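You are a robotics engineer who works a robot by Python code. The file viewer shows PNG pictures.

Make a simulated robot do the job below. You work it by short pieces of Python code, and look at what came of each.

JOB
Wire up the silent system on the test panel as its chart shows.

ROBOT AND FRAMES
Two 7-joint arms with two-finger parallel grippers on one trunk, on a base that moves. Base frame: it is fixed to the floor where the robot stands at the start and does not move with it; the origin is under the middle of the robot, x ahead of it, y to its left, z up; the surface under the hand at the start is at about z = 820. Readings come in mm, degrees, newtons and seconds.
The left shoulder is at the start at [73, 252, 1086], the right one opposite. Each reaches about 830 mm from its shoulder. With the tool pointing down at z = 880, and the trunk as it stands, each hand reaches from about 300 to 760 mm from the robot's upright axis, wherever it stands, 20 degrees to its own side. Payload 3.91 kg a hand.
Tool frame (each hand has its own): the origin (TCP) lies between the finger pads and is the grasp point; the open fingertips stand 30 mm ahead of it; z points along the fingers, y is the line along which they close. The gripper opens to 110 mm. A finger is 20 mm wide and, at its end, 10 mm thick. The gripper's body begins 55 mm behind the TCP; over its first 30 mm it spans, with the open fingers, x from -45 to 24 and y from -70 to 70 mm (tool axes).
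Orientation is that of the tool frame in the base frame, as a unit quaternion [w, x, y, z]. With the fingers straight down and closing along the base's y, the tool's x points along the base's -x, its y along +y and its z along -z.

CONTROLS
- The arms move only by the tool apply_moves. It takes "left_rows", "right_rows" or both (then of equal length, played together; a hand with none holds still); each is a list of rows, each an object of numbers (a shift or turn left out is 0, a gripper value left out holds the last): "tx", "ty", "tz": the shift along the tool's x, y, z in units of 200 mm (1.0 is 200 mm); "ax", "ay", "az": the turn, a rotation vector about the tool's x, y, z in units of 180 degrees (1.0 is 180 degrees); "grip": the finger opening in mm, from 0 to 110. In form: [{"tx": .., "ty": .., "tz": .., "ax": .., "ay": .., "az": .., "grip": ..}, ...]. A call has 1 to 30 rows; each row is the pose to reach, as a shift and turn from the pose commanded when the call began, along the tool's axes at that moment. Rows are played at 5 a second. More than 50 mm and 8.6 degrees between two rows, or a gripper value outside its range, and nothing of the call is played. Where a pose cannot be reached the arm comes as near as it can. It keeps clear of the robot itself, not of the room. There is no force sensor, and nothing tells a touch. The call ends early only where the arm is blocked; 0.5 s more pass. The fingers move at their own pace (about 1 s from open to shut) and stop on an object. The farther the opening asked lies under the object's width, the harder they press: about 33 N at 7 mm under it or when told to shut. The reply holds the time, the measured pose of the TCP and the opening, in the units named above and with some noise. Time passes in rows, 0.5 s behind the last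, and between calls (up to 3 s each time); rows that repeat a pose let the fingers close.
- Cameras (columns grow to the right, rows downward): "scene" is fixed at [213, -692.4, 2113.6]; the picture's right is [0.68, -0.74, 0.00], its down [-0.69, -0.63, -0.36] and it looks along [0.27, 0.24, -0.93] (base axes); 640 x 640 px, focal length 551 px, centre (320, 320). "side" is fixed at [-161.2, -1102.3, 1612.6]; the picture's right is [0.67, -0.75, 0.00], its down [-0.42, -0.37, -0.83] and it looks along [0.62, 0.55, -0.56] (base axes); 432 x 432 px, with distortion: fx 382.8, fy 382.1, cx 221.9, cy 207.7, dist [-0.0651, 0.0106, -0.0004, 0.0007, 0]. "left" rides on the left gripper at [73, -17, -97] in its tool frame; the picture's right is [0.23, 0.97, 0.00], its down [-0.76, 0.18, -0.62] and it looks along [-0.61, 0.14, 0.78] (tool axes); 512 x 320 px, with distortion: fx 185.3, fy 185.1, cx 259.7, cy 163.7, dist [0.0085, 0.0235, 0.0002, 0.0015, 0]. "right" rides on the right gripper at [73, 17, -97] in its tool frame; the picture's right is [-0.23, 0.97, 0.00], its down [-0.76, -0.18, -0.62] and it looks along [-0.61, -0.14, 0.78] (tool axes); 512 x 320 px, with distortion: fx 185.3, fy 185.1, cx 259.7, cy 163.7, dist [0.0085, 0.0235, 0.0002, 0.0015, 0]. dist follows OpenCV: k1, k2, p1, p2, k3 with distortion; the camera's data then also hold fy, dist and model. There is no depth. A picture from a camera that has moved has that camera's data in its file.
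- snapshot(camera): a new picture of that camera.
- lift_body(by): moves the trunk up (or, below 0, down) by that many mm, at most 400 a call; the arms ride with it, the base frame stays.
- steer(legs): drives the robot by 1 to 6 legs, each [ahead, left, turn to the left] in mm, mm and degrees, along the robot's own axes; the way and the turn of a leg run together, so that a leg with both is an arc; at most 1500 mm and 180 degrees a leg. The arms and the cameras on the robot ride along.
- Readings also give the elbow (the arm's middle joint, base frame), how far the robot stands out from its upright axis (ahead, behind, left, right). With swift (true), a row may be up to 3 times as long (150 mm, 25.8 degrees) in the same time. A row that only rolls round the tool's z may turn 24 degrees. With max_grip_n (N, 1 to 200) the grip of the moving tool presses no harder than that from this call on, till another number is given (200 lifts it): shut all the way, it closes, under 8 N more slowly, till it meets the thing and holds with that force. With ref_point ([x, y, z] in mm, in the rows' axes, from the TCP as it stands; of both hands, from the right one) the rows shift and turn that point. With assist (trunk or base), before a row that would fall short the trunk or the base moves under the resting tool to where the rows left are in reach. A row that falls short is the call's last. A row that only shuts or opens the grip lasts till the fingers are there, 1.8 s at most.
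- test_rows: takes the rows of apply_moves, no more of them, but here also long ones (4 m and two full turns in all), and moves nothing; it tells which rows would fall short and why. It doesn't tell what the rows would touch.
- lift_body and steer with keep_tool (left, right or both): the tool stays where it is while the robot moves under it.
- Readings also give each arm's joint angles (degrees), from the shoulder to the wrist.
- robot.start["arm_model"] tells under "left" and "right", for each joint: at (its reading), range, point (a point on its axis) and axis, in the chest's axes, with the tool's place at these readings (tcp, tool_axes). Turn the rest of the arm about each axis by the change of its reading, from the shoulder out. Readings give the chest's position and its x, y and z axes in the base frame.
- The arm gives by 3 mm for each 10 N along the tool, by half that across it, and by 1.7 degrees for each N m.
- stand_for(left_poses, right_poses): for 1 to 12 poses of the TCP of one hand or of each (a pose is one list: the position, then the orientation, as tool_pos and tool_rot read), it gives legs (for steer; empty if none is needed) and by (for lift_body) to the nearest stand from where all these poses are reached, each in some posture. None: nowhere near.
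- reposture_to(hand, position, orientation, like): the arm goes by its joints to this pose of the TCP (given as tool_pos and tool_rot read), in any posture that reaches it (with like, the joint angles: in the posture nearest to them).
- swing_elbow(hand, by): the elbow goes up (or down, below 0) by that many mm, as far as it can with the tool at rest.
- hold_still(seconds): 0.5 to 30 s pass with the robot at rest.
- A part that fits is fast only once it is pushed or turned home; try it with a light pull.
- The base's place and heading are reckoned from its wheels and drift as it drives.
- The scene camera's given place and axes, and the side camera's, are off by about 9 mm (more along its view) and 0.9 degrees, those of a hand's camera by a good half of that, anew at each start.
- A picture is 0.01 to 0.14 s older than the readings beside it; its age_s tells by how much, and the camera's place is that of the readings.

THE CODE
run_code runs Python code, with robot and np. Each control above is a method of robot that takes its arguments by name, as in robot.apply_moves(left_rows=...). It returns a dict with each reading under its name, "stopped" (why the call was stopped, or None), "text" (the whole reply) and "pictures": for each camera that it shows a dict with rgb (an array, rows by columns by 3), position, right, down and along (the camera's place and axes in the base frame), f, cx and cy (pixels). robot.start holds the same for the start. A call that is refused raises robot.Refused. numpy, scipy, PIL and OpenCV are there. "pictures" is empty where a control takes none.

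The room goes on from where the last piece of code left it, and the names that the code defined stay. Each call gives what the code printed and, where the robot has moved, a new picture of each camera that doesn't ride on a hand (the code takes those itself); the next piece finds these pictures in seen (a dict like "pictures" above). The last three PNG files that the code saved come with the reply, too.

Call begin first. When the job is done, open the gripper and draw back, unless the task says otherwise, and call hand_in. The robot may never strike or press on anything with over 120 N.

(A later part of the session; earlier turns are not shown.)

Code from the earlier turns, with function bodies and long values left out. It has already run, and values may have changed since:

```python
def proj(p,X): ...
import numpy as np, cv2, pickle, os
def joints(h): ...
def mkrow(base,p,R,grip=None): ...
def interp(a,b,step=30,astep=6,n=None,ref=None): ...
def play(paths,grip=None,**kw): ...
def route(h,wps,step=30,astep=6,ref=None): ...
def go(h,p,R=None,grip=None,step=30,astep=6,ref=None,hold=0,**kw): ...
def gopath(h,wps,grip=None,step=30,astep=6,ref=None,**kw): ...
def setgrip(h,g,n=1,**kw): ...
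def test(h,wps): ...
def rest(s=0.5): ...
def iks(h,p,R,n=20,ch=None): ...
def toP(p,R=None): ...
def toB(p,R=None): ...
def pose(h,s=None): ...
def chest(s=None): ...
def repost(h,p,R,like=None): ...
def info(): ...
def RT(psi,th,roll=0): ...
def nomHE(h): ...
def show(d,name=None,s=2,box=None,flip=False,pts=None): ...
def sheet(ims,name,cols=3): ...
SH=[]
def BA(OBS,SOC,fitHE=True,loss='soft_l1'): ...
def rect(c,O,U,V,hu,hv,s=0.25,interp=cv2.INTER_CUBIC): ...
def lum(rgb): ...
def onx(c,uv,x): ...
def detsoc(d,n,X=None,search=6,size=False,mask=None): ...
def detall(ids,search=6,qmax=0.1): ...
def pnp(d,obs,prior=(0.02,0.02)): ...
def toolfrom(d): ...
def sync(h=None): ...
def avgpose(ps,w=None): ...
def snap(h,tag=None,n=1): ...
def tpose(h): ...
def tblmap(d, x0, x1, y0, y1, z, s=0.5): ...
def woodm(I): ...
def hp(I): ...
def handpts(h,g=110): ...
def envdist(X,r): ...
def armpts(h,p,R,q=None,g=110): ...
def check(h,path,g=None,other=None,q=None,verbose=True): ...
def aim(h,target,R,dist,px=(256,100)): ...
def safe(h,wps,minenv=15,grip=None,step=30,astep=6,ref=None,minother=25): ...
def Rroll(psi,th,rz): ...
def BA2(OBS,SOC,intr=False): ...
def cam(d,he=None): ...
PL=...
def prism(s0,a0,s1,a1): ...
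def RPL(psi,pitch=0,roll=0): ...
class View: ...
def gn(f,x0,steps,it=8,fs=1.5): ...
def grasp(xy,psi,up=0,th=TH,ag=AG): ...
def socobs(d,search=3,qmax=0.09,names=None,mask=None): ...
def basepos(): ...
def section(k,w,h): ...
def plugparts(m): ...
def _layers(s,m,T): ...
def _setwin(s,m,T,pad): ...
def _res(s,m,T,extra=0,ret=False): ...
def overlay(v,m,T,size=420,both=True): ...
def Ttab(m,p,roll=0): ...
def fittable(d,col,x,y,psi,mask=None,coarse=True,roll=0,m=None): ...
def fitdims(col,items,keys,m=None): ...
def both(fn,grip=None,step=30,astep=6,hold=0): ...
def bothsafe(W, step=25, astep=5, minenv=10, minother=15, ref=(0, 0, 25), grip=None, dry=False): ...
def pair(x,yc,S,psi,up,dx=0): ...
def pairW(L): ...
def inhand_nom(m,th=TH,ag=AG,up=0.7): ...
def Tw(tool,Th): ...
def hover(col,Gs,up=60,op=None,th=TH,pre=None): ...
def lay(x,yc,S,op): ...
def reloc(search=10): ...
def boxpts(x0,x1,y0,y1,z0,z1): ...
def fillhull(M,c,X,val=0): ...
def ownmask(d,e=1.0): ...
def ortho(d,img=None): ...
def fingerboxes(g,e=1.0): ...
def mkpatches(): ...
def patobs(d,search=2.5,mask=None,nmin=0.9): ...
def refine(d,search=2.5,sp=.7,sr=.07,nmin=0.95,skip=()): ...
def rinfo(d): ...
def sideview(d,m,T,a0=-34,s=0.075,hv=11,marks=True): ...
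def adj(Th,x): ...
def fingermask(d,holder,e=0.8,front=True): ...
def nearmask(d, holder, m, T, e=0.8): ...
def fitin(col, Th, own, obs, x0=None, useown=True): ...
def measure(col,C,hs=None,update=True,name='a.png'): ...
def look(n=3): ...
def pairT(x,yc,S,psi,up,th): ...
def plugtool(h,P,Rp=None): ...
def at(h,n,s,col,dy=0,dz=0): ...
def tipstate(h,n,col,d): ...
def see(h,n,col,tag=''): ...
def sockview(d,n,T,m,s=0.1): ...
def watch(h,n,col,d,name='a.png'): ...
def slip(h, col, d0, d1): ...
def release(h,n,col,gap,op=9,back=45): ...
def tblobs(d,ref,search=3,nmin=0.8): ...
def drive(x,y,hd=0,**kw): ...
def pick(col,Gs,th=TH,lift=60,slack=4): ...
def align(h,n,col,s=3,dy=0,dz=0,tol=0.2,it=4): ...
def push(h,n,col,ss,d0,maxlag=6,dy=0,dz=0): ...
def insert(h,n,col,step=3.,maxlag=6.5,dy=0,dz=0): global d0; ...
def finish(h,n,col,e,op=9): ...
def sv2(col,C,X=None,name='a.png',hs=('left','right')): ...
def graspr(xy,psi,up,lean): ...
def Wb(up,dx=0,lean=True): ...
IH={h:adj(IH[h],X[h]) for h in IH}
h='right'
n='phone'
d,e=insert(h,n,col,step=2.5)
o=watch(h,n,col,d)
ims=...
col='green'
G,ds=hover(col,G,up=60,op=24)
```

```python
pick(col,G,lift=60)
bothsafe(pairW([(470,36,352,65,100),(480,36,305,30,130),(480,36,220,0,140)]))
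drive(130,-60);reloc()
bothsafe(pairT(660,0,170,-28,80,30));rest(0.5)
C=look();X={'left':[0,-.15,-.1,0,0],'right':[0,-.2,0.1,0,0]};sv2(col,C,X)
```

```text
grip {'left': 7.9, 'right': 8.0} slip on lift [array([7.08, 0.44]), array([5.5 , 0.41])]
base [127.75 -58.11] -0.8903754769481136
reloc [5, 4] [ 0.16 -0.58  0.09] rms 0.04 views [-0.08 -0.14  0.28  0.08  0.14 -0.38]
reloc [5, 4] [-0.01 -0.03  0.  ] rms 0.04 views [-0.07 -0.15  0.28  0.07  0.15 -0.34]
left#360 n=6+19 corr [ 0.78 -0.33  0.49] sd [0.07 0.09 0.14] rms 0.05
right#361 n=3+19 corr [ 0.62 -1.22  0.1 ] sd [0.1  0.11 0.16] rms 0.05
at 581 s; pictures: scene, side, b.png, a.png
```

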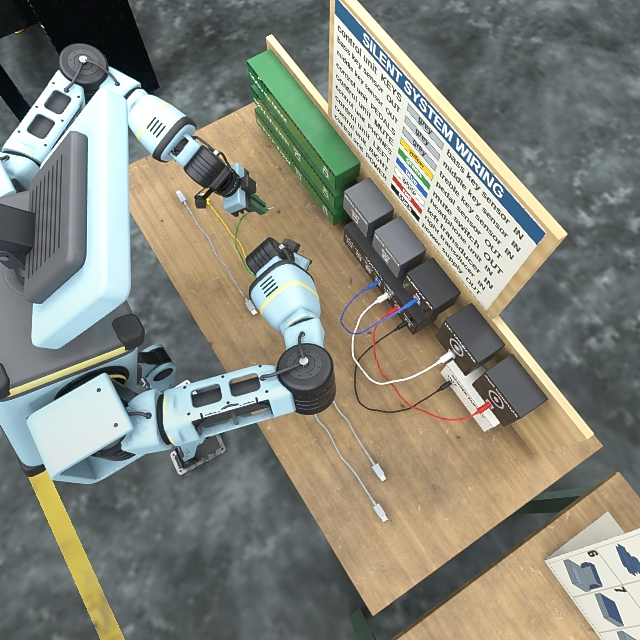

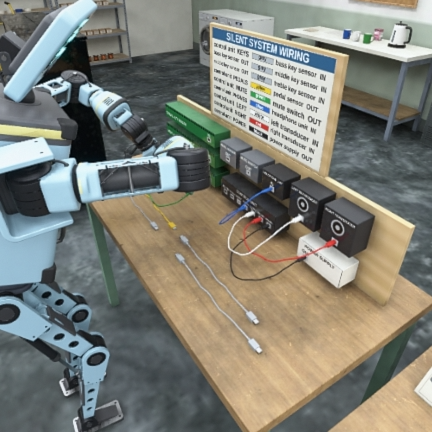

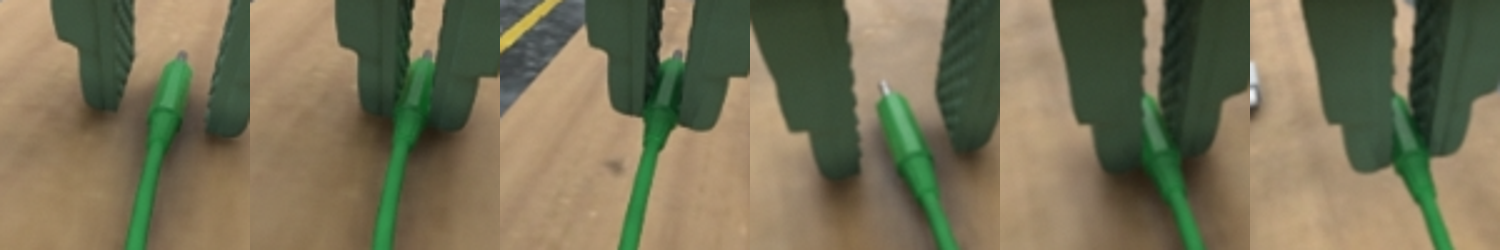

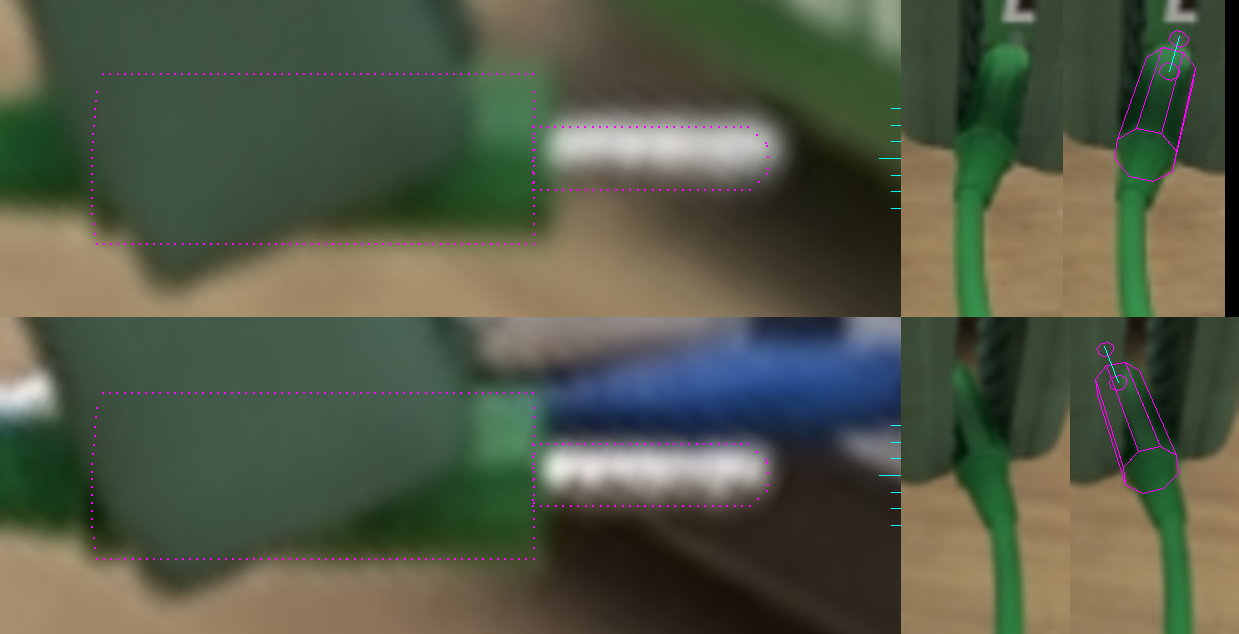

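```python
X={'left':[1,-.15,0,0,0],'right':[.5,-.2,.1,0,0]};IH={h:adj(IH[h],X[h]) for h in IH}
bothsafe({'left':[grasp((630,45),-5,190)],'right':[grasp((630,-160),5,240)]})
drive(130,-225);reloc()
h='left';n='MUTE'
bothsafe({'left':[grasp((690,-165),-5,130),at(h,n,35,col)],'right':[grasp((670,-350),5,240),grasp((705,-352),5,228,27)]},minother=10);rest()
d,e=insert(h,n,col,step=2.5)
o=watch(h,n,col,d)
sheet([show(q,s=1.5,flip=True) for q in (d,o)],'b.png',2)
```

```text
base [ 127.29 -223.13] -1.0956514353283175
reloc [10, 9] [-0.02  0.95  0.06] rms 0.11 views [ 0.11  0.32  0.54 -0.11 -0.32 -0.78]
reloc [8, 9] [ 0.01 -0.12  0.01] rms 0.10 views [ 0.12  0.3   0.57 -0.12 -0.3  -0.78]
align MUTE gap 11.17 dy 1.09 dz 1.23 rot [0.03 0.01 0.17] | n=3+17 sd [0.05 0.04 0.04] rms 0.07 g 7.9
align MUTE gap 7.33 dy 0.68 dz 0.35 rot [ 0.01 -0.05 -0.3 ] | n=3+16 sd [0.05 0.05 0.03] rms 0.07 g 7.9
align MUTE gap 3.60 dy 0.33 dz 0.32 rot [ 0.01 -0.06 -0.3 ] | n=3+16 sd [0.04 0.04 0.03] rms 0.07 g 7.9
0.0>0.5(-0.4,-0.5) -2.0>-1.5(-0.4,-0.4) -4.0>-3.1(-0.0,0.0) | rot [-0.02 -0.13  0.19] slip -0.00 (0.91) n=3+17 sdx 0.04 g 7.9
-6.5>-4.6(-0.1,-0.0) -9.0>-6.8(-0.1,0.0) -11.5>-8.4(-0.1,0.0) -14.0>-9.4(-0.0,0.0) -16.5>-12.6(-0.1,-0.0) -17.5>-13.6(-0.1,-0.0) -19.5>-13.8(-0.1,-0.0) -21.2>-13.9(-0.1,-0.1) | rot [0.24 0.7  0.41] slip 0.21 (0.87) n=2+15 sdx 0.04 g 7.9
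at 603 s; pictures: scene, side, a.png, b.png
```

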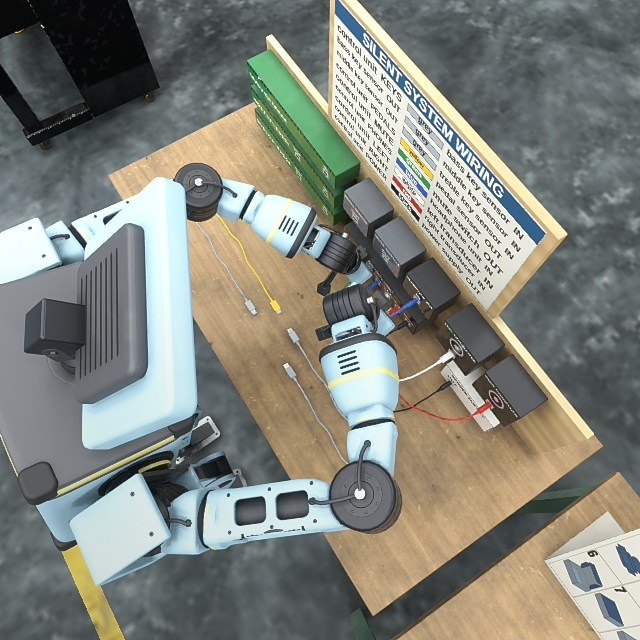

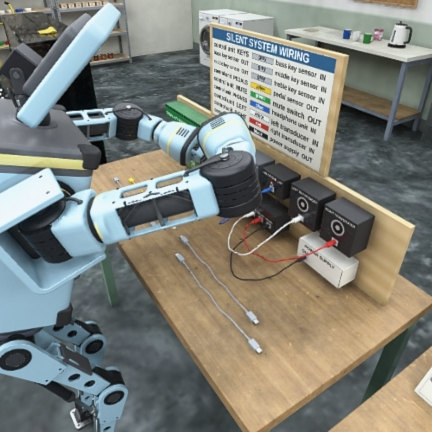

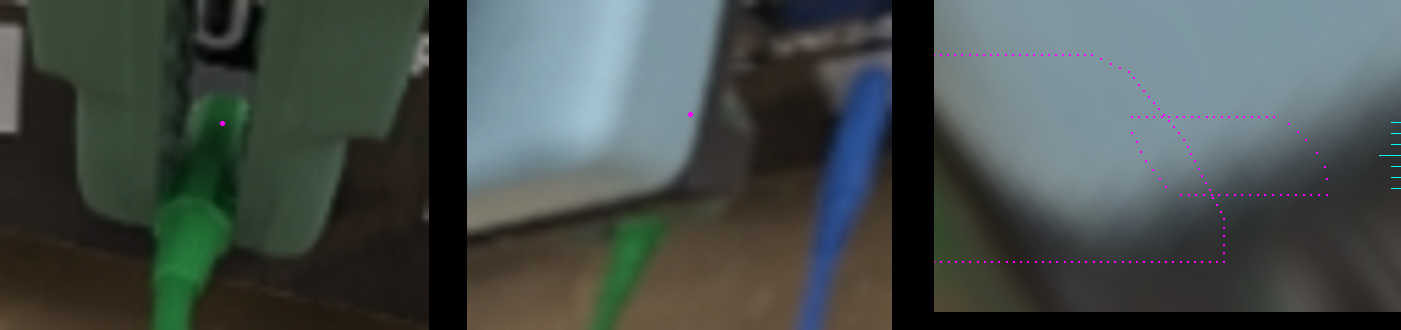

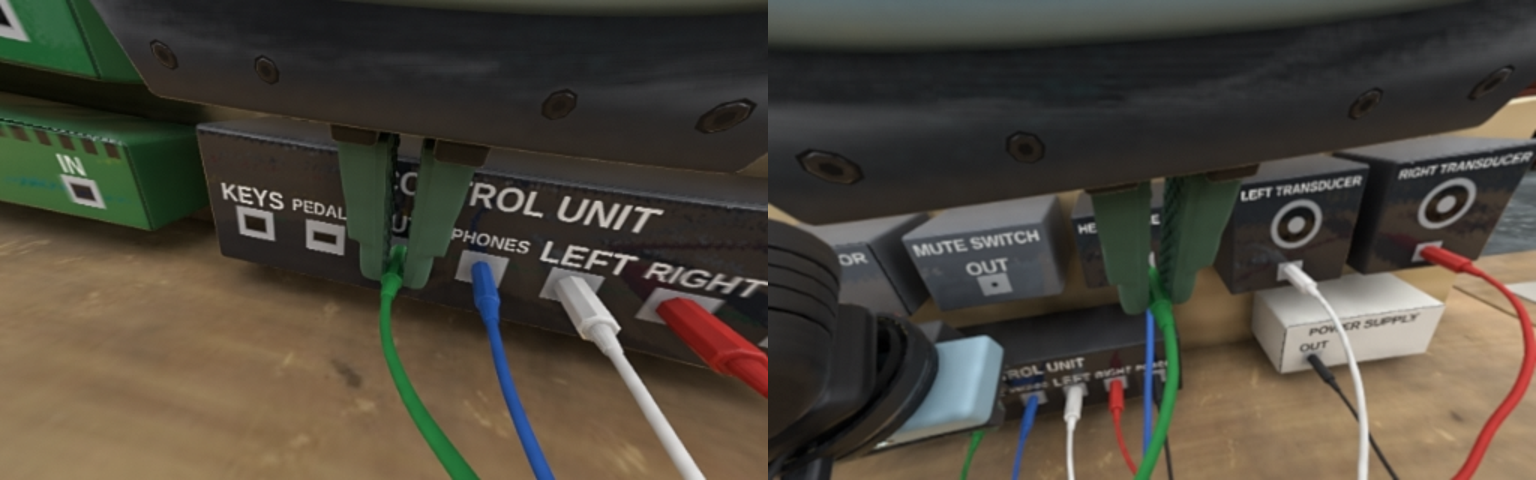

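```python
finish(h,n,col,e)
h='right';n='mute'
bothsafe({'left':[grasp((745,-140),-3,115,25),grasp((690,-10),-20,160,27)]},minother=5)
bothsafe({'right':[grasp((725,-270),0,228,25),at(h,n,35,col)]});rest()
d,e=insert(h,n,col,step=2.5)
o=watch(h,n,col,d)
sheet([show(q,s=1.5,flip=True) for q in (o,d)],'b.png',2)
```

```text
-13.9>-13.9(-0.1,0.0) -12.1>-13.9(-0.1,0.0) | rot [ 0.03 -0.35  0.26] slip 0.24 (0.86) n=3+16 sdx 0.04 g 7.9
align mute gap 12.45 dy -0.53 dz 0.23 rot [ 0.05 -0.08  0.12] | n=2+26 sd [0.06 0.08 0.05] rms 0.07 g 8.0
align mute gap 7.34 dy 0.13 dz -0.16 rot [ 0.03 -0.02  0.14] | n=2+24 sd [0.06 0.09 0.05] rms 0.07 g 8.0
align mute gap 2.78 dy 0.22 dz -0.23 rot [0.03 0.01 0.11] | n=1+21 sd [0.05 0.09 0.04] rms 0.08 g 8.0
0.0>0.5(-0.3,-0.4) -2.0>-2.0(0.1,0.2) -4.0>-3.1(0.2,0.3) | rot [ 0.01  0.11 -0.41] slip -0.00 (0.98) n=1+19 sdx 0.05 g 8.0
-6.5>-4.6(0.2,0.3) -9.0>-7.0(0.1,0.3) -11.5>-8.2(0.2,0.3) -14.0>-9.4(0.2,0.3) -16.5>-13.4(0.2,0.2) -17.5>-13.9(0.2,0.2) -19.5>-13.9(0.2,0.2) -21.2>-13.9(0.2,0.1) | rot [-0.28  1.   -0.42] slip -0.03 (0.98) n=1+12 sdx 0.04 g 8.0
at 629 s; pictures: scene, side, a.png, b.png
```

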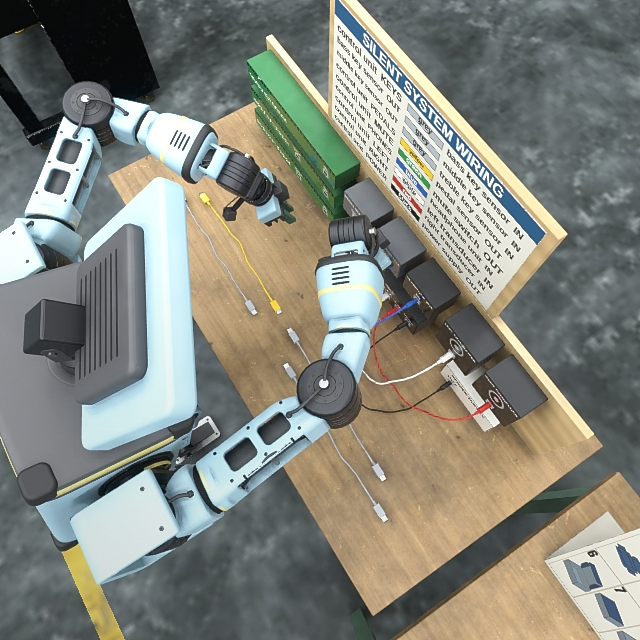

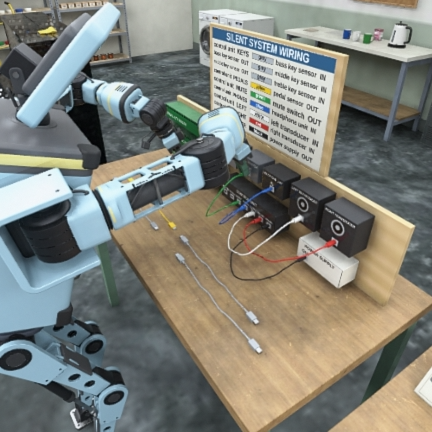

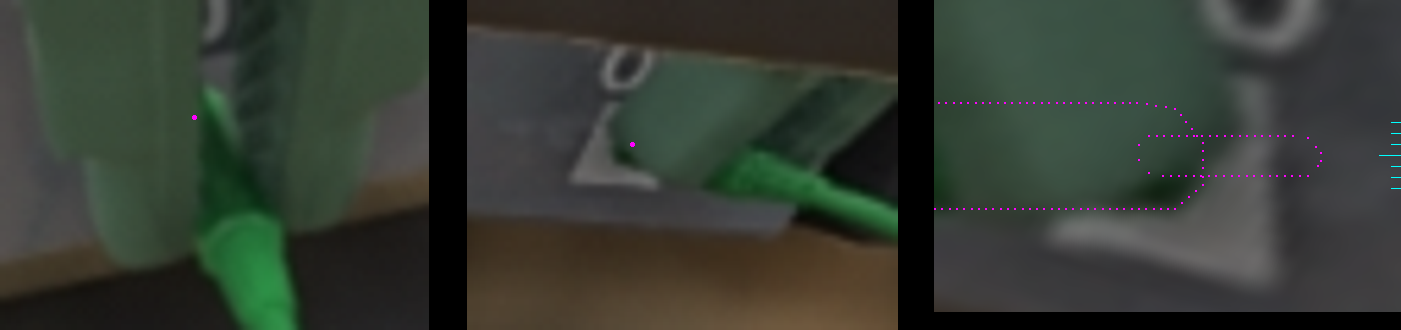

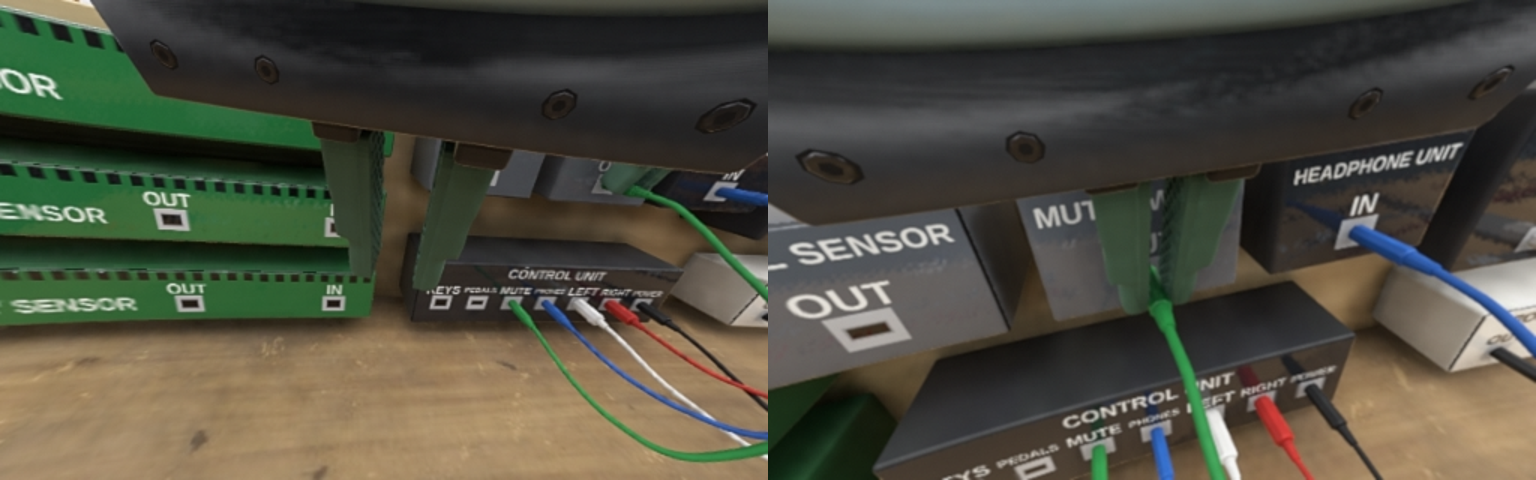

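```python
finish(h,n,col,e)
bothsafe({'left':[grasp((620,-20),20,240,25)],'right':[grasp((690,-300),-10,270,25)]})
bothsafe({'left':[grasp((580,-40),20,240,25)],'right':[grasp((580,-380),-20,260,25)]})
drive(10,93);reloc()
col='grey';G={'left':(510.5,279.7,89.4),'right':(507,-93.5,-90.5)}
G,ds=hover(col,G,up=60,op=32)
assert all(np.linalg.norm(G[h][:2]-g)<8 for h,g in [('left',(510.5,279.7)),('right',(507,-93.5))])
pick(col,G,lift=60)
bothsafe(pairW([(510,93,352,65,100),(510,93,305,30,130),(510,93,220,0,140)]))
drive(130,-40);reloc()
bothsafe(pairT(660,40,170,-28,80,30));rest(0.5)
C=look();X={'left':[0,-.15,-.1,0,0],'right':[0,-.2,0.1,0,0]};sv2(col,C,X,'c.png')
```

```text
-13.9>-13.9(0.2,0.2) -12.1>-13.9(0.2,0.3) | rot [ 0.14 -0.57 -0.22] slip -0.00 (0.95) n=1+12 sdx 0.05 g 8.0
base [14.73 91.94] -1.023405825551583
reloc [4, 6] [-1.22  2.08  0.05] rms 0.02 views [ 0.29 -0.15  0.04 -0.29  0.15  0.44]
reloc [4, 6] [-0.   -0.11  0.01] rms 0.02 views [ 0.29 -0.15  0.04 -0.29  0.15  0.45]
left 400 [510.73 280.57  89.58] moved [0.23 0.87 0.18] rms 8.1
right 401 [507.14 -93.9  -90.6 ] moved [ 0.14 -0.4  -0.1 ] rms 7.5
grip {'left': 15.0, 'right': 14.6} slip on lift [array([6.88, 0.59]), array([5.32, 0.46])]
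base [131.78 -38.27] -0.663356533481533
reloc [3, 5] [ 0.06 -0.59 -0.03] rms 1.32 views [ 0.41  0.31 -0.26 -0.41 -0.31  0.14]
reloc [3, 4] [ 0.37 -0.21  0.03] rms 0.02 views [ 0.15  0.21 -0.27 -0.15 -0.21 -0.33]
left#412 n=3+13 corr [0.29 0.03 0.25] sd [0.08 0.12 0.15] rms 0.05
right#413 n=3+17 corr [-0.04 -0.3  -0.06] sd [0.11 0.12 0.16] rms 0.07
at 665 s; pictures: scene, side, a.png, b.png, c.png
```

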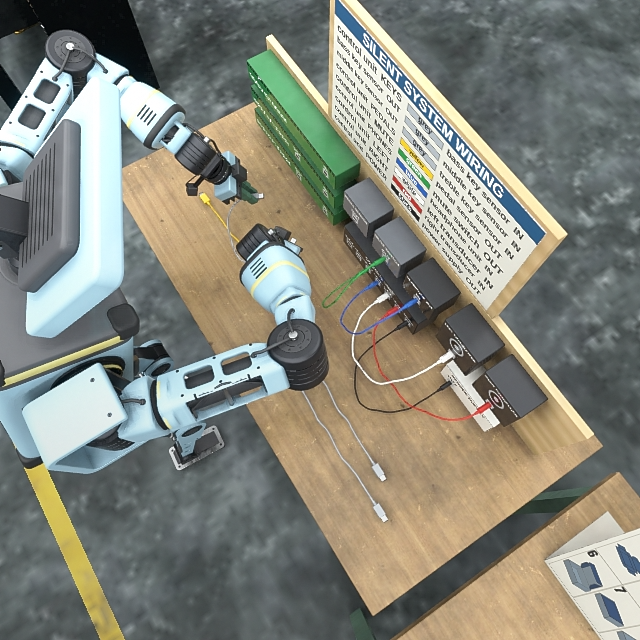

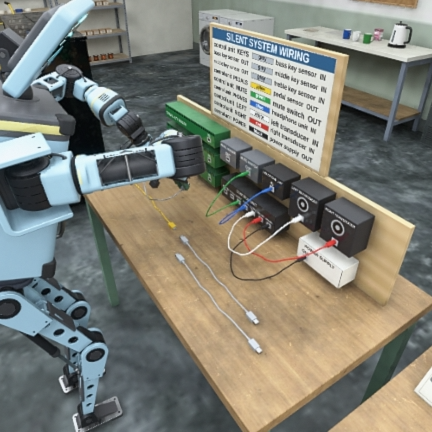

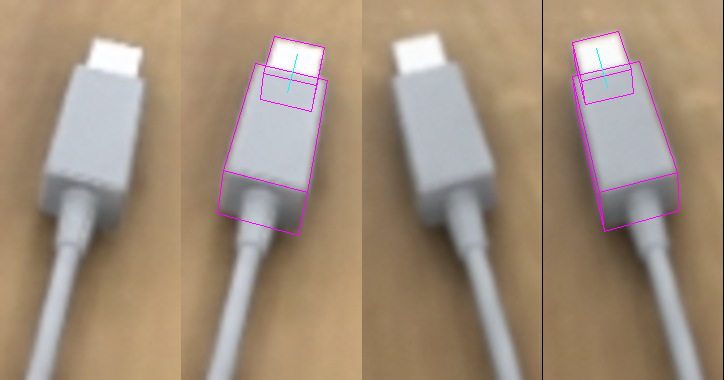

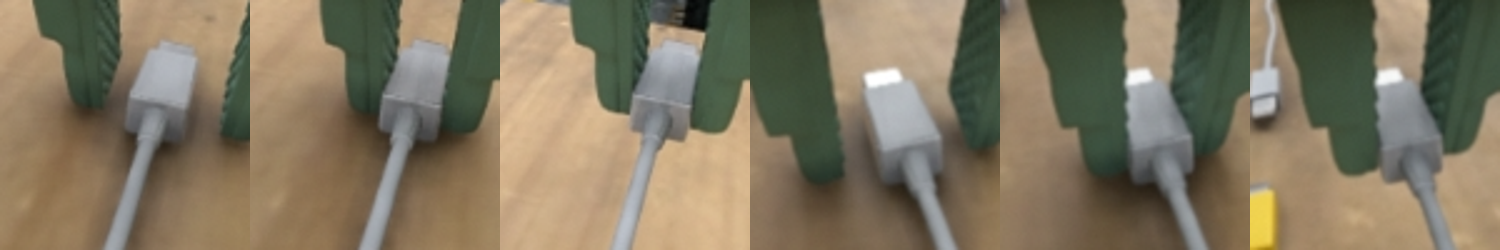

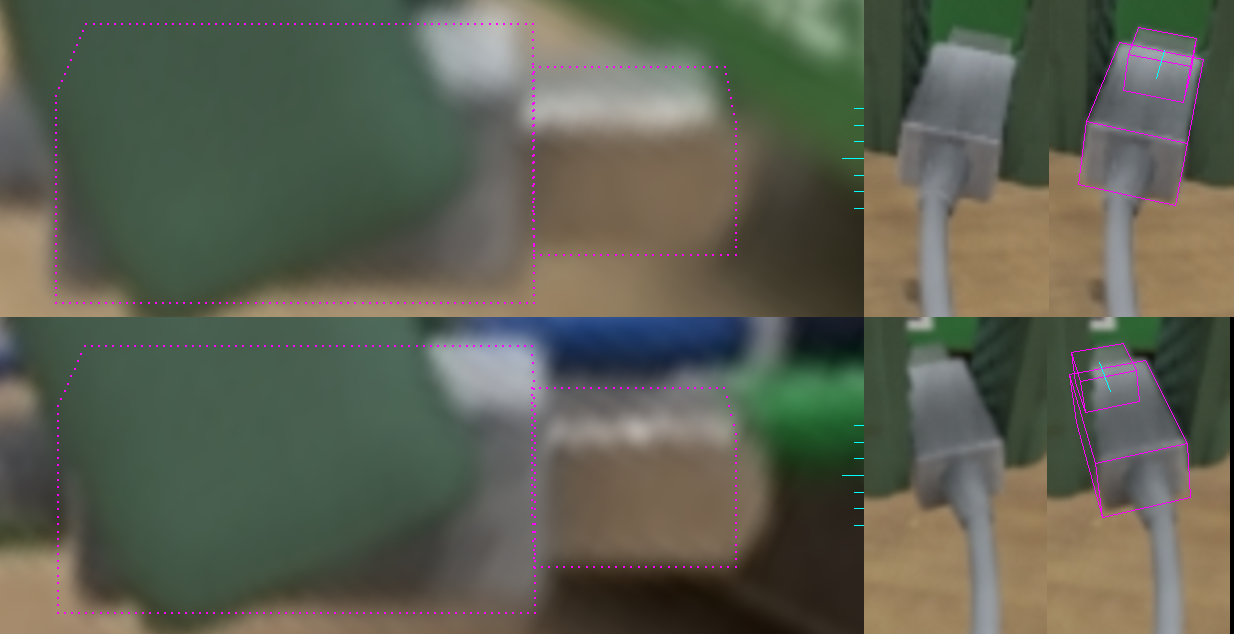

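```python
X={'left':[-.7,-.15,.2,0,0],'right':[1,-.2,.3,0,0]};IH={h:adj(IH[h],X[h]) for h in IH}
h='right';n='KEYS'
bothsafe({'right':[grasp((690,-85),8,75),at(h,n,35,col)],'left':[grasp((680,115),-15,95),grasp((715,90),-15,95,27)]},minother=10);rest()
d,e=insert(h,n,col,step=2.5)
o=watch(h,n,col,d)
sheet([show(q,s=1.5,flip=True) for q in (o,d)],'b.png',2)
```

```text
align KEYS gap 12.27 dy 0.24 dz -0.29 rot [ 0.07 -0.22  0.08] | n=1+9 sd [0.06 0.1  0.05] rms 0.04 g 14.6
align KEYS gap 6.17 dy -0.73 dz -0.06 rot [ 0.11 -0.24  0.08] | n=1+10 sd [0.06 0.1  0.05] rms 0.08 g 14.6
align KEYS gap 3.47 dy 0.19 dz -0.40 rot [-0.01  0.46  0.12] | n=1+10 sd [0.05 0.1  0.04] rms 0.13 g 14.6
0.0>0.6(0.8,-0.4) -2.0>-0.8(-0.2,-0.0) -4.0>-2.6(0.0,-0.0) | rot [-0.3   0.18  0.04] slip 0.03 (0.97) n=1+10 sdx 0.05 g 14.6
-6.5>-4.6(0.1,-0.0) -9.0>-6.4(0.2,-0.1) -11.5>-7.4(0.3,-0.1) -14.0>-10.4(0.3,-0.1) -15.3>-11.9(0.3,-0.1) -17.3>-12.2(0.3,-0.1) -19.0>-12.3(0.3,-0.1) | rot [-0.07  0.71 -0.07] slip 0.11 (0.90) n=2+9 sdx 0.03 g 14.6
at 681 s; pictures: scene, side, a.png, b.png
```

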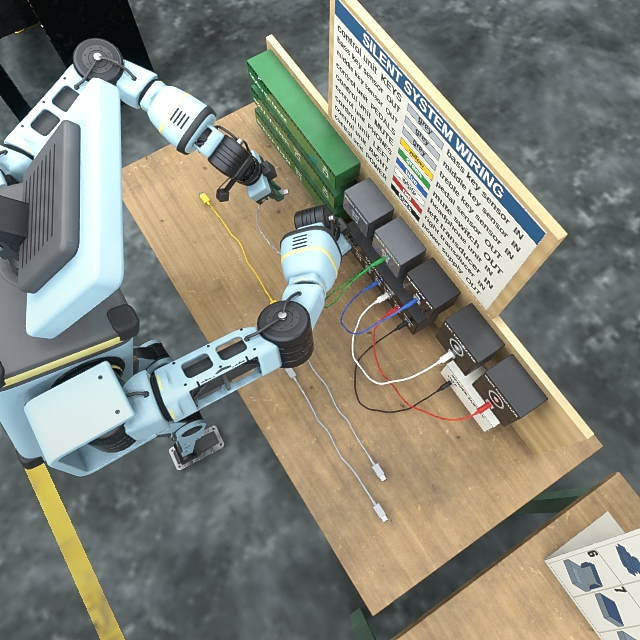

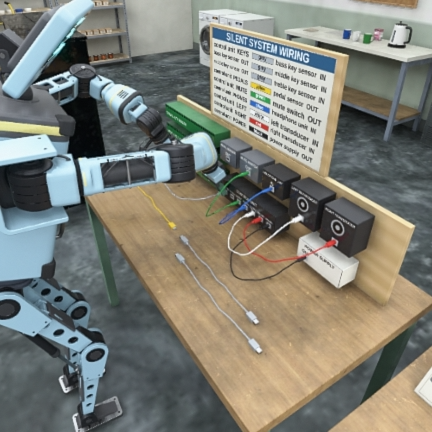

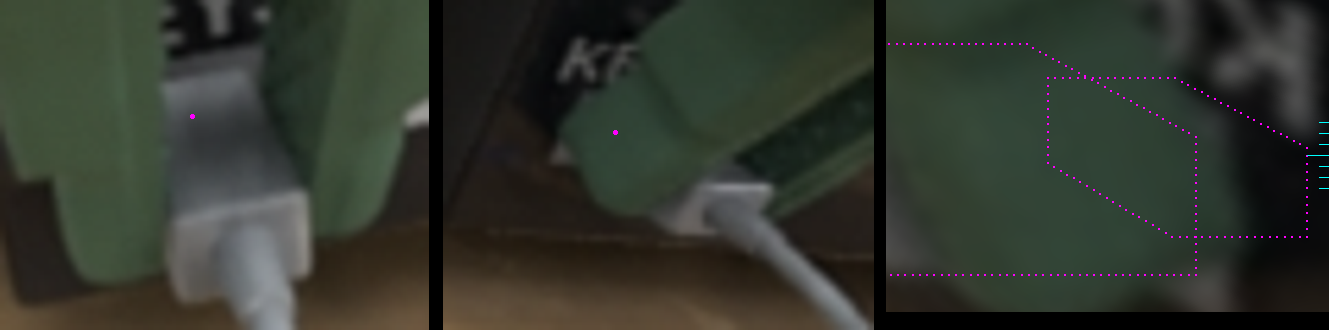

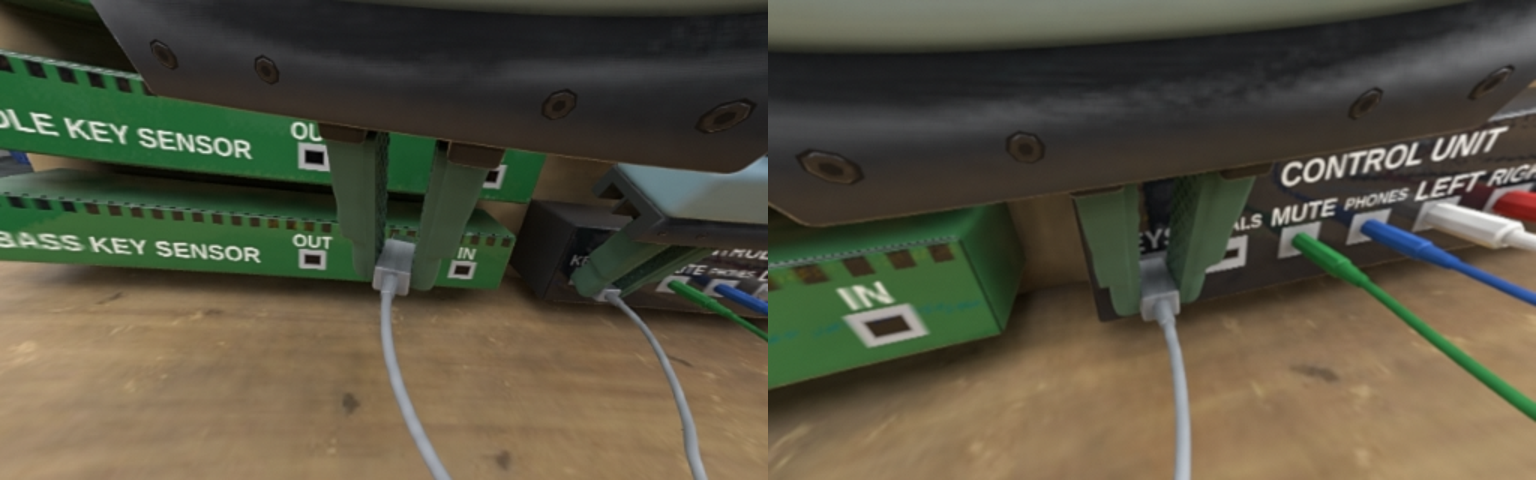

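```python
finish(h,n,col,e)
h='left';n='bassIN'
bothsafe({'right':[grasp((720,-105),0,240,25),grasp((690,-230),15,250,25)]},minother=5)
bothsafe({'left':[at(h,n,35,col)]});rest()
d,e=insert(h,n,col,step=2.5)
o=watch(h,n,col,d)
```

```text
-12.3>-12.3(0.3,-0.0) -10.5>-12.3(0.3,-0.0) | rot [ 0.06 -0.16  0.06] slip 0.22 (0.88) n=2+11 sdx 0.03 g 14.6
align bassIN gap 12.65 dy 1.05 dz 0.24 rot [ 0.13 -0.18  0.03] | n=1+11 sd [0.05 0.08 0.04] rms 0.07 g 15.0
align bassIN gap 6.80 dy 1.15 dz -0.83 rot [-0.26  0.1   0.08] | n=1+9 sd [0.06 0.1  0.05] rms 0.03 g 15.0
align bassIN gap 2.95 dy -0.30 dz 0.11 rot [-0.28  0.05  0.12] | n=1+9 sd [0.06 0.09 0.05] rms 0.04 g 15.0
0.0>0.3(0.0,0.2) -2.0>-1.2(-0.4,-0.3) -4.0>-2.2(-0.4,-0.2) | rot [0.23 0.09 0.2 ] slip -0.10 (0.97) n=1+9 sdx 0.06 g 15.0
-6.5>-4.8(-0.4,-0.2) -9.0>-5.4(-0.4,-0.2) -11.5>-6.7(-0.4,-0.3) -14.0>-10.5(-0.4,-0.2) -15.3>-11.1(-0.4,-0.3) -17.3>-11.6(-0.4,-0.3) -19.0>-11.6(-0.4,-0.3) | rot [0.33 0.71 0.18] slip -0.07 (0.96) n=1+8 sdx 0.07 g 15.0
at 707 s; pictures: scene, side, a.png
```

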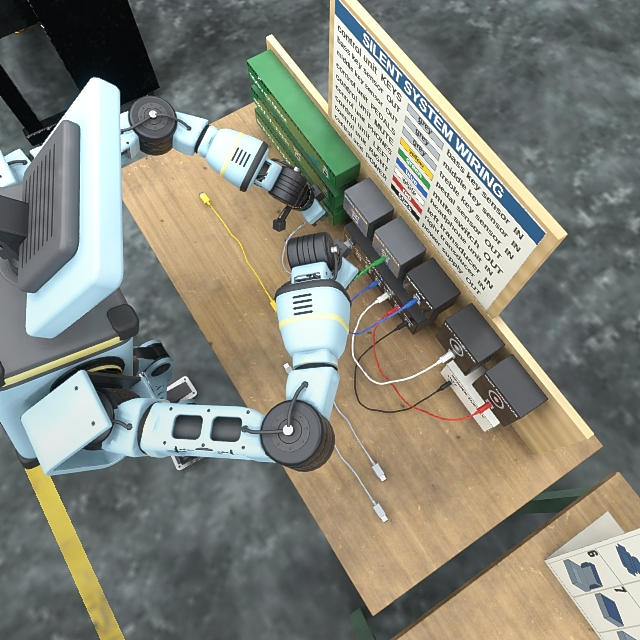

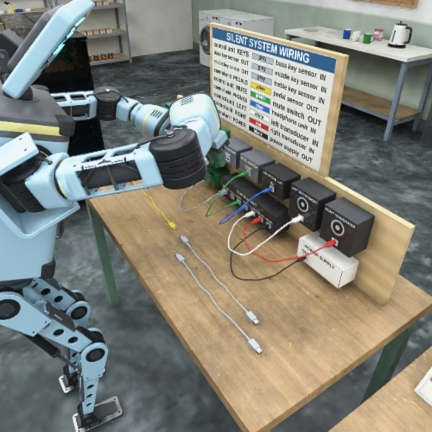

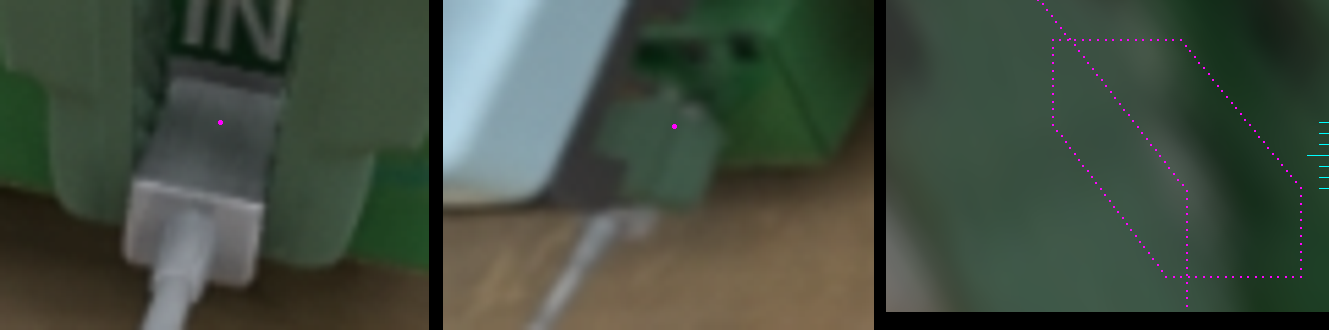

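```python
finish(h,n,col,e)
bothsafe({'left':[grasp((700,60),0,160,25),grasp((620,130),20,220,25)],'right':[grasp((620,-230),0,250,25),grasp((570,-200),-20,240,25)]})
drive(40,60);reloc()
col='yellow';G={'left':(562,245.5,90),'right':(562,-125.5,-90)}
G,ds=hover(col,G,up=60,op=33)
sheet([show(q,s=1.5,flip=True) for q in ds.values()],'b.png',2)
```

```text
-11.6>-11.5(-0.4,-0.2) -9.8>-11.6(-0.4,-0.2) | rot [ 0.2  -0.26  0.14] slip -0.10 (0.95) n=1+8 sdx 0.07 g 15.0
base [34.85 60.5 ] -0.9585915315500575
reloc [3, 5] [0.68 0.87 0.02] rms 0.14 views [-0.13  0.15 -0.1   0.14 -0.15 -0.24]
reloc [3, 4] [-0.2  -0.3   0.02] rms 0.02 views [-0.02  0.15 -0.09  0.02 -0.15 -0.02]
left 448 [563.23 246.09  94.32] moved [1.23 0.59 4.32] rms 8.7
right 449 [ 561.67 -126.64  -91.19] moved [-0.33 -1.14 -1.19] rms 9.0
at 725 s; pictures: scene, side, a.png, b.png
```

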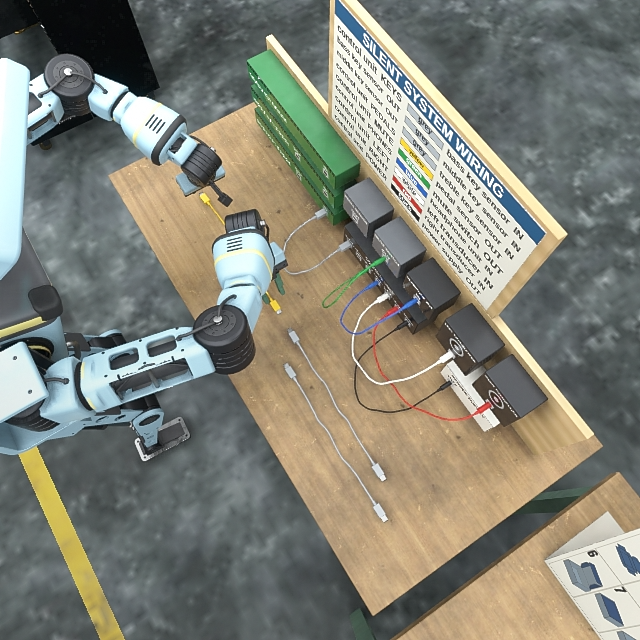

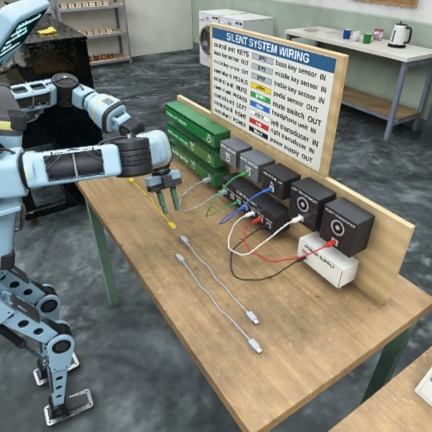

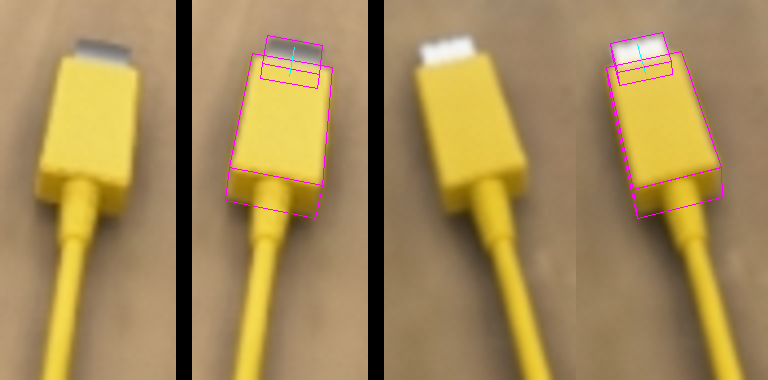

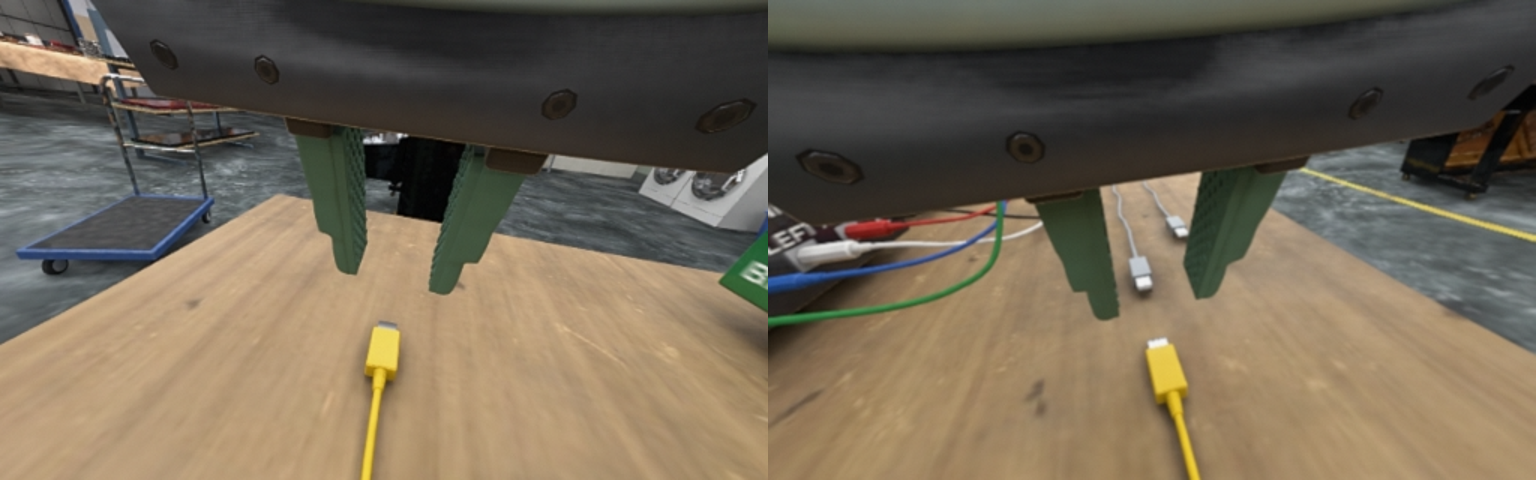

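```python
s1=snap('scene');s2=snap('side')
def greenpts(d):
    I=d['rgb'].astype(float);return ((I[...,1]-I[...,0]>35)&(I[...,1]-I[...,2]>25))
gx,gy,gz=np.mgrid[600:770:3,-270:-140:3,830:1030:3];Pv=np.c_[gx.ravel(),gy.ravel(),gz.ravel()].astype(float);ok=np.ones(len(Pv),bool)
for d in (s1,s2):
    uv=np.round(proj(cam(d),Pv)).astype(int);M=cv2.dilate(greenpts(d).astype(np.uint8),np.ones((2,2)))>0;ok&=M[np.clip(uv[:,1],0,M.shape[0]-1),np.clip(uv[:,0],0,M.shape[1]-1)]
Q=Pv[ok]
for z in range(840,1020,20):
    q=Q[(Q[:,2]>=z)&(Q[:,2]<z+20)]
    if len(q):print(z,len(q),'x',q[:,0].min(),q[:,0].max(),'y',q[:,1].min(),q[:,1].max())
pick(col,G,lift=60)
bothsafe(pairW([(560,60,352,65,100),(550,60,305,30,130),(550,60,220,0,140)]))
drive(130,-20);reloc()
bothsafe(pairT(660,90,170,-28,85,30));rest(0.5)
C=look();X={'left':[0,-.15,-.1,0,0],'right':[0,-.2,0.1,0,0]};sv2(col,C,X,'c.png')
```

```text
860 25 x 762.0 768.0 y -198.0 -186.0
880 6 x 759.0 765.0 y -201.0 -195.0
940 2 x 693.0 696.0 y -231.0 -231.0
960 95 x 681.0 732.0 y -243.0 -219.0
980 334 x 684.0 768.0 y -246.0 -219.0
1000 363 x 660.0 768.0 y -261.0 -225.0
grip {'left': 15.7, 'right': 15.7} slip on lift [array([6.71, 0.56]), array([5.32, 0.49])]
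base [134.94 -17.13] -0.6154874641006405
reloc [2, 2] [ 1.09 -0.51  0.05] rms 0.01 views [ 0.07  0.14  0.21 -0.07 -0.14 -0.12]
reloc [2, 2] [-0.    0.02 -0.  ] rms 0.01 views [ 0.07  0.14  0.2  -0.07 -0.14 -0.12]
left#462 n=0+12 corr [-0.55 -0.82  0.69] sd [0.27 0.15 0.19] rms 0.05
right#463 n=2+11 corr [-0.3  -0.21  0.32] sd [0.12 0.19 0.16] rms 0.03
at 741 s; pictures: scene, side, b.png, c.png
```

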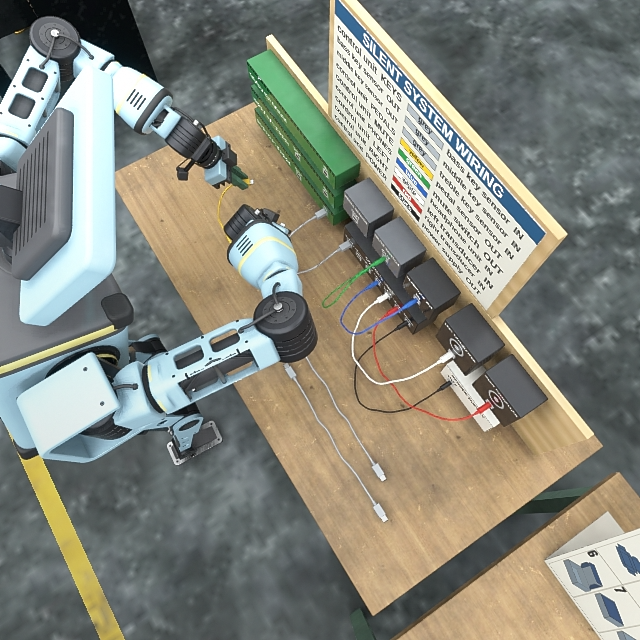

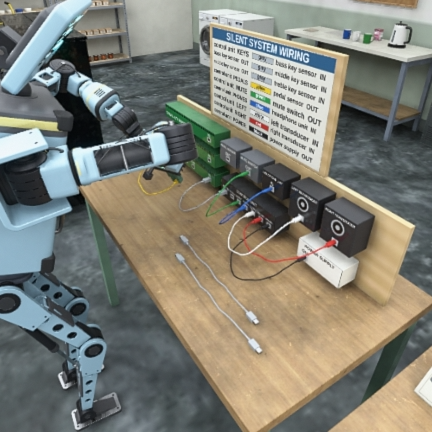

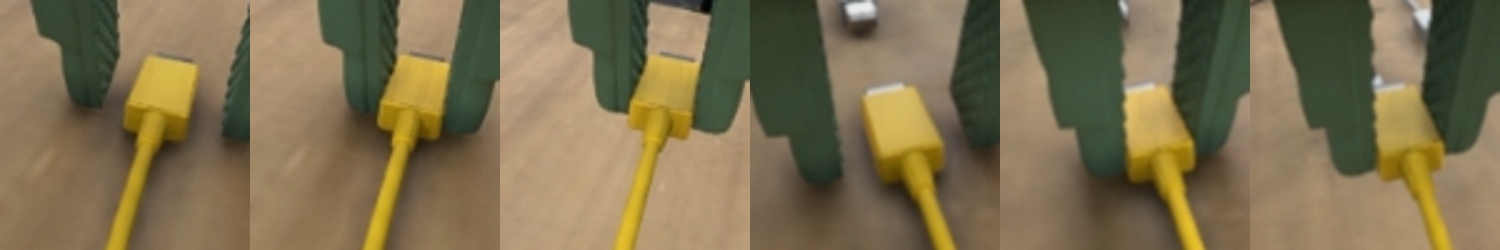

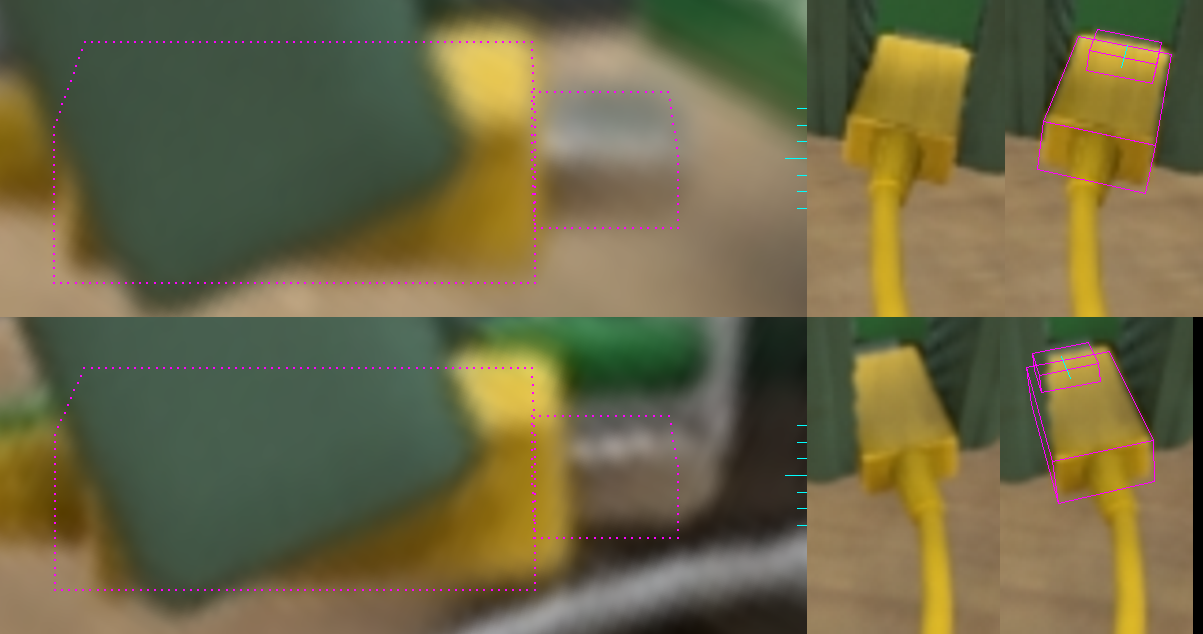

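```python
X={'left':[.7,-.15,.35,0,0],'right':[2.2,-.2,.6,0,0]};IH={h:adj(IH[h],X[h]) for h in IH}
h='right';n='PEDALS'
bothsafe(pairW([(640,90,200,-8,130)]))
drive(130,-90);reloc()
p,R=at(h,n,20,col)
bothsafe({'right':[grasp((730,-110),4,120),(p+[0,0,45],R),(p,R)],'left':[grasp((700,85),-8,150),grasp((715,50),-8,150,27),grasp((715,45),-8,150,27)]},minother=8,step=15);rest()
d,e=insert(h,n,col,step=2.)
o=watch(h,n,col,d)
sheet([show(q,s=1.5,flip=True) for q in (o,d)],'b.png',2)
```

```text
base [125.54 -91.16] -0.871101826868129
reloc [1, 2] [-1.23  4.6  -0.38] rms 0.02 views [-0.07 -0.48  0.45  0.07  0.49 -0.77]
reloc [1, 2] [-0.02  0.09 -0.01] rms 0.02 views [-0.07 -0.49  0.44  0.07  0.49 -0.77]
align PEDALS gap 12.23 dy -0.45 dz -0.28 rot [ 0.22 -0.01  0.42] | n=0+5 sd [0.16 0.1  0.1 ] rms 0.07 g 15.7
align PEDALS gap 7.40 dy -0.16 dz 0.39 rot [-0.2   0.28 -0.06] | n=0+5 sd [0.19 0.11 0.12] rms 0.09 g 15.7
align PEDALS gap 3.03 dy 0.03 dz 0.54 rot [ 0.22 -0.03  0.03] | n=0+7 sd [0.18 0.09 0.1 ] rms 0.07 g 15.7
align PEDALS gap 1.72 dy -0.95 dz 0.10 rot [ 0.2  -0.   -0.09] | n=0+5 sd [0.18 0.1  0.11] rms 0.07 g 15.7
align PEDALS gap 2.45 dy -0.29 dz 0.07 rot [-0.21 -0.07 -0.11] | n=0+5 sd [0.19 0.1  0.12] rms 0.09 g 15.7
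0.0>0.3(0.6,-1.2) -2.0>-1.0(0.7,-0.7) -4.0>-1.7(1.0,-0.8) | rot [-0.29  0.12 -0.17] slip -0.00 (0.98) n=0+5 sdx 0.15 g 15.7
-6.0>-2.7(0.8,-0.7) -8.0>-4.0(0.5,-0.7) -10.0>-5.3(0.5,-0.7) -11.9>-7.6(0.6,-0.6) -13.9>-9.4(0.5,-0.6) -15.6>-9.3(0.5,-0.6) | rot [-0.32  0.83 -0.09] slip 0.08 (0.94) n=0+6 sdx 0.16 g 15.7
at 761 s; pictures: scene, side, a.png, b.png
```

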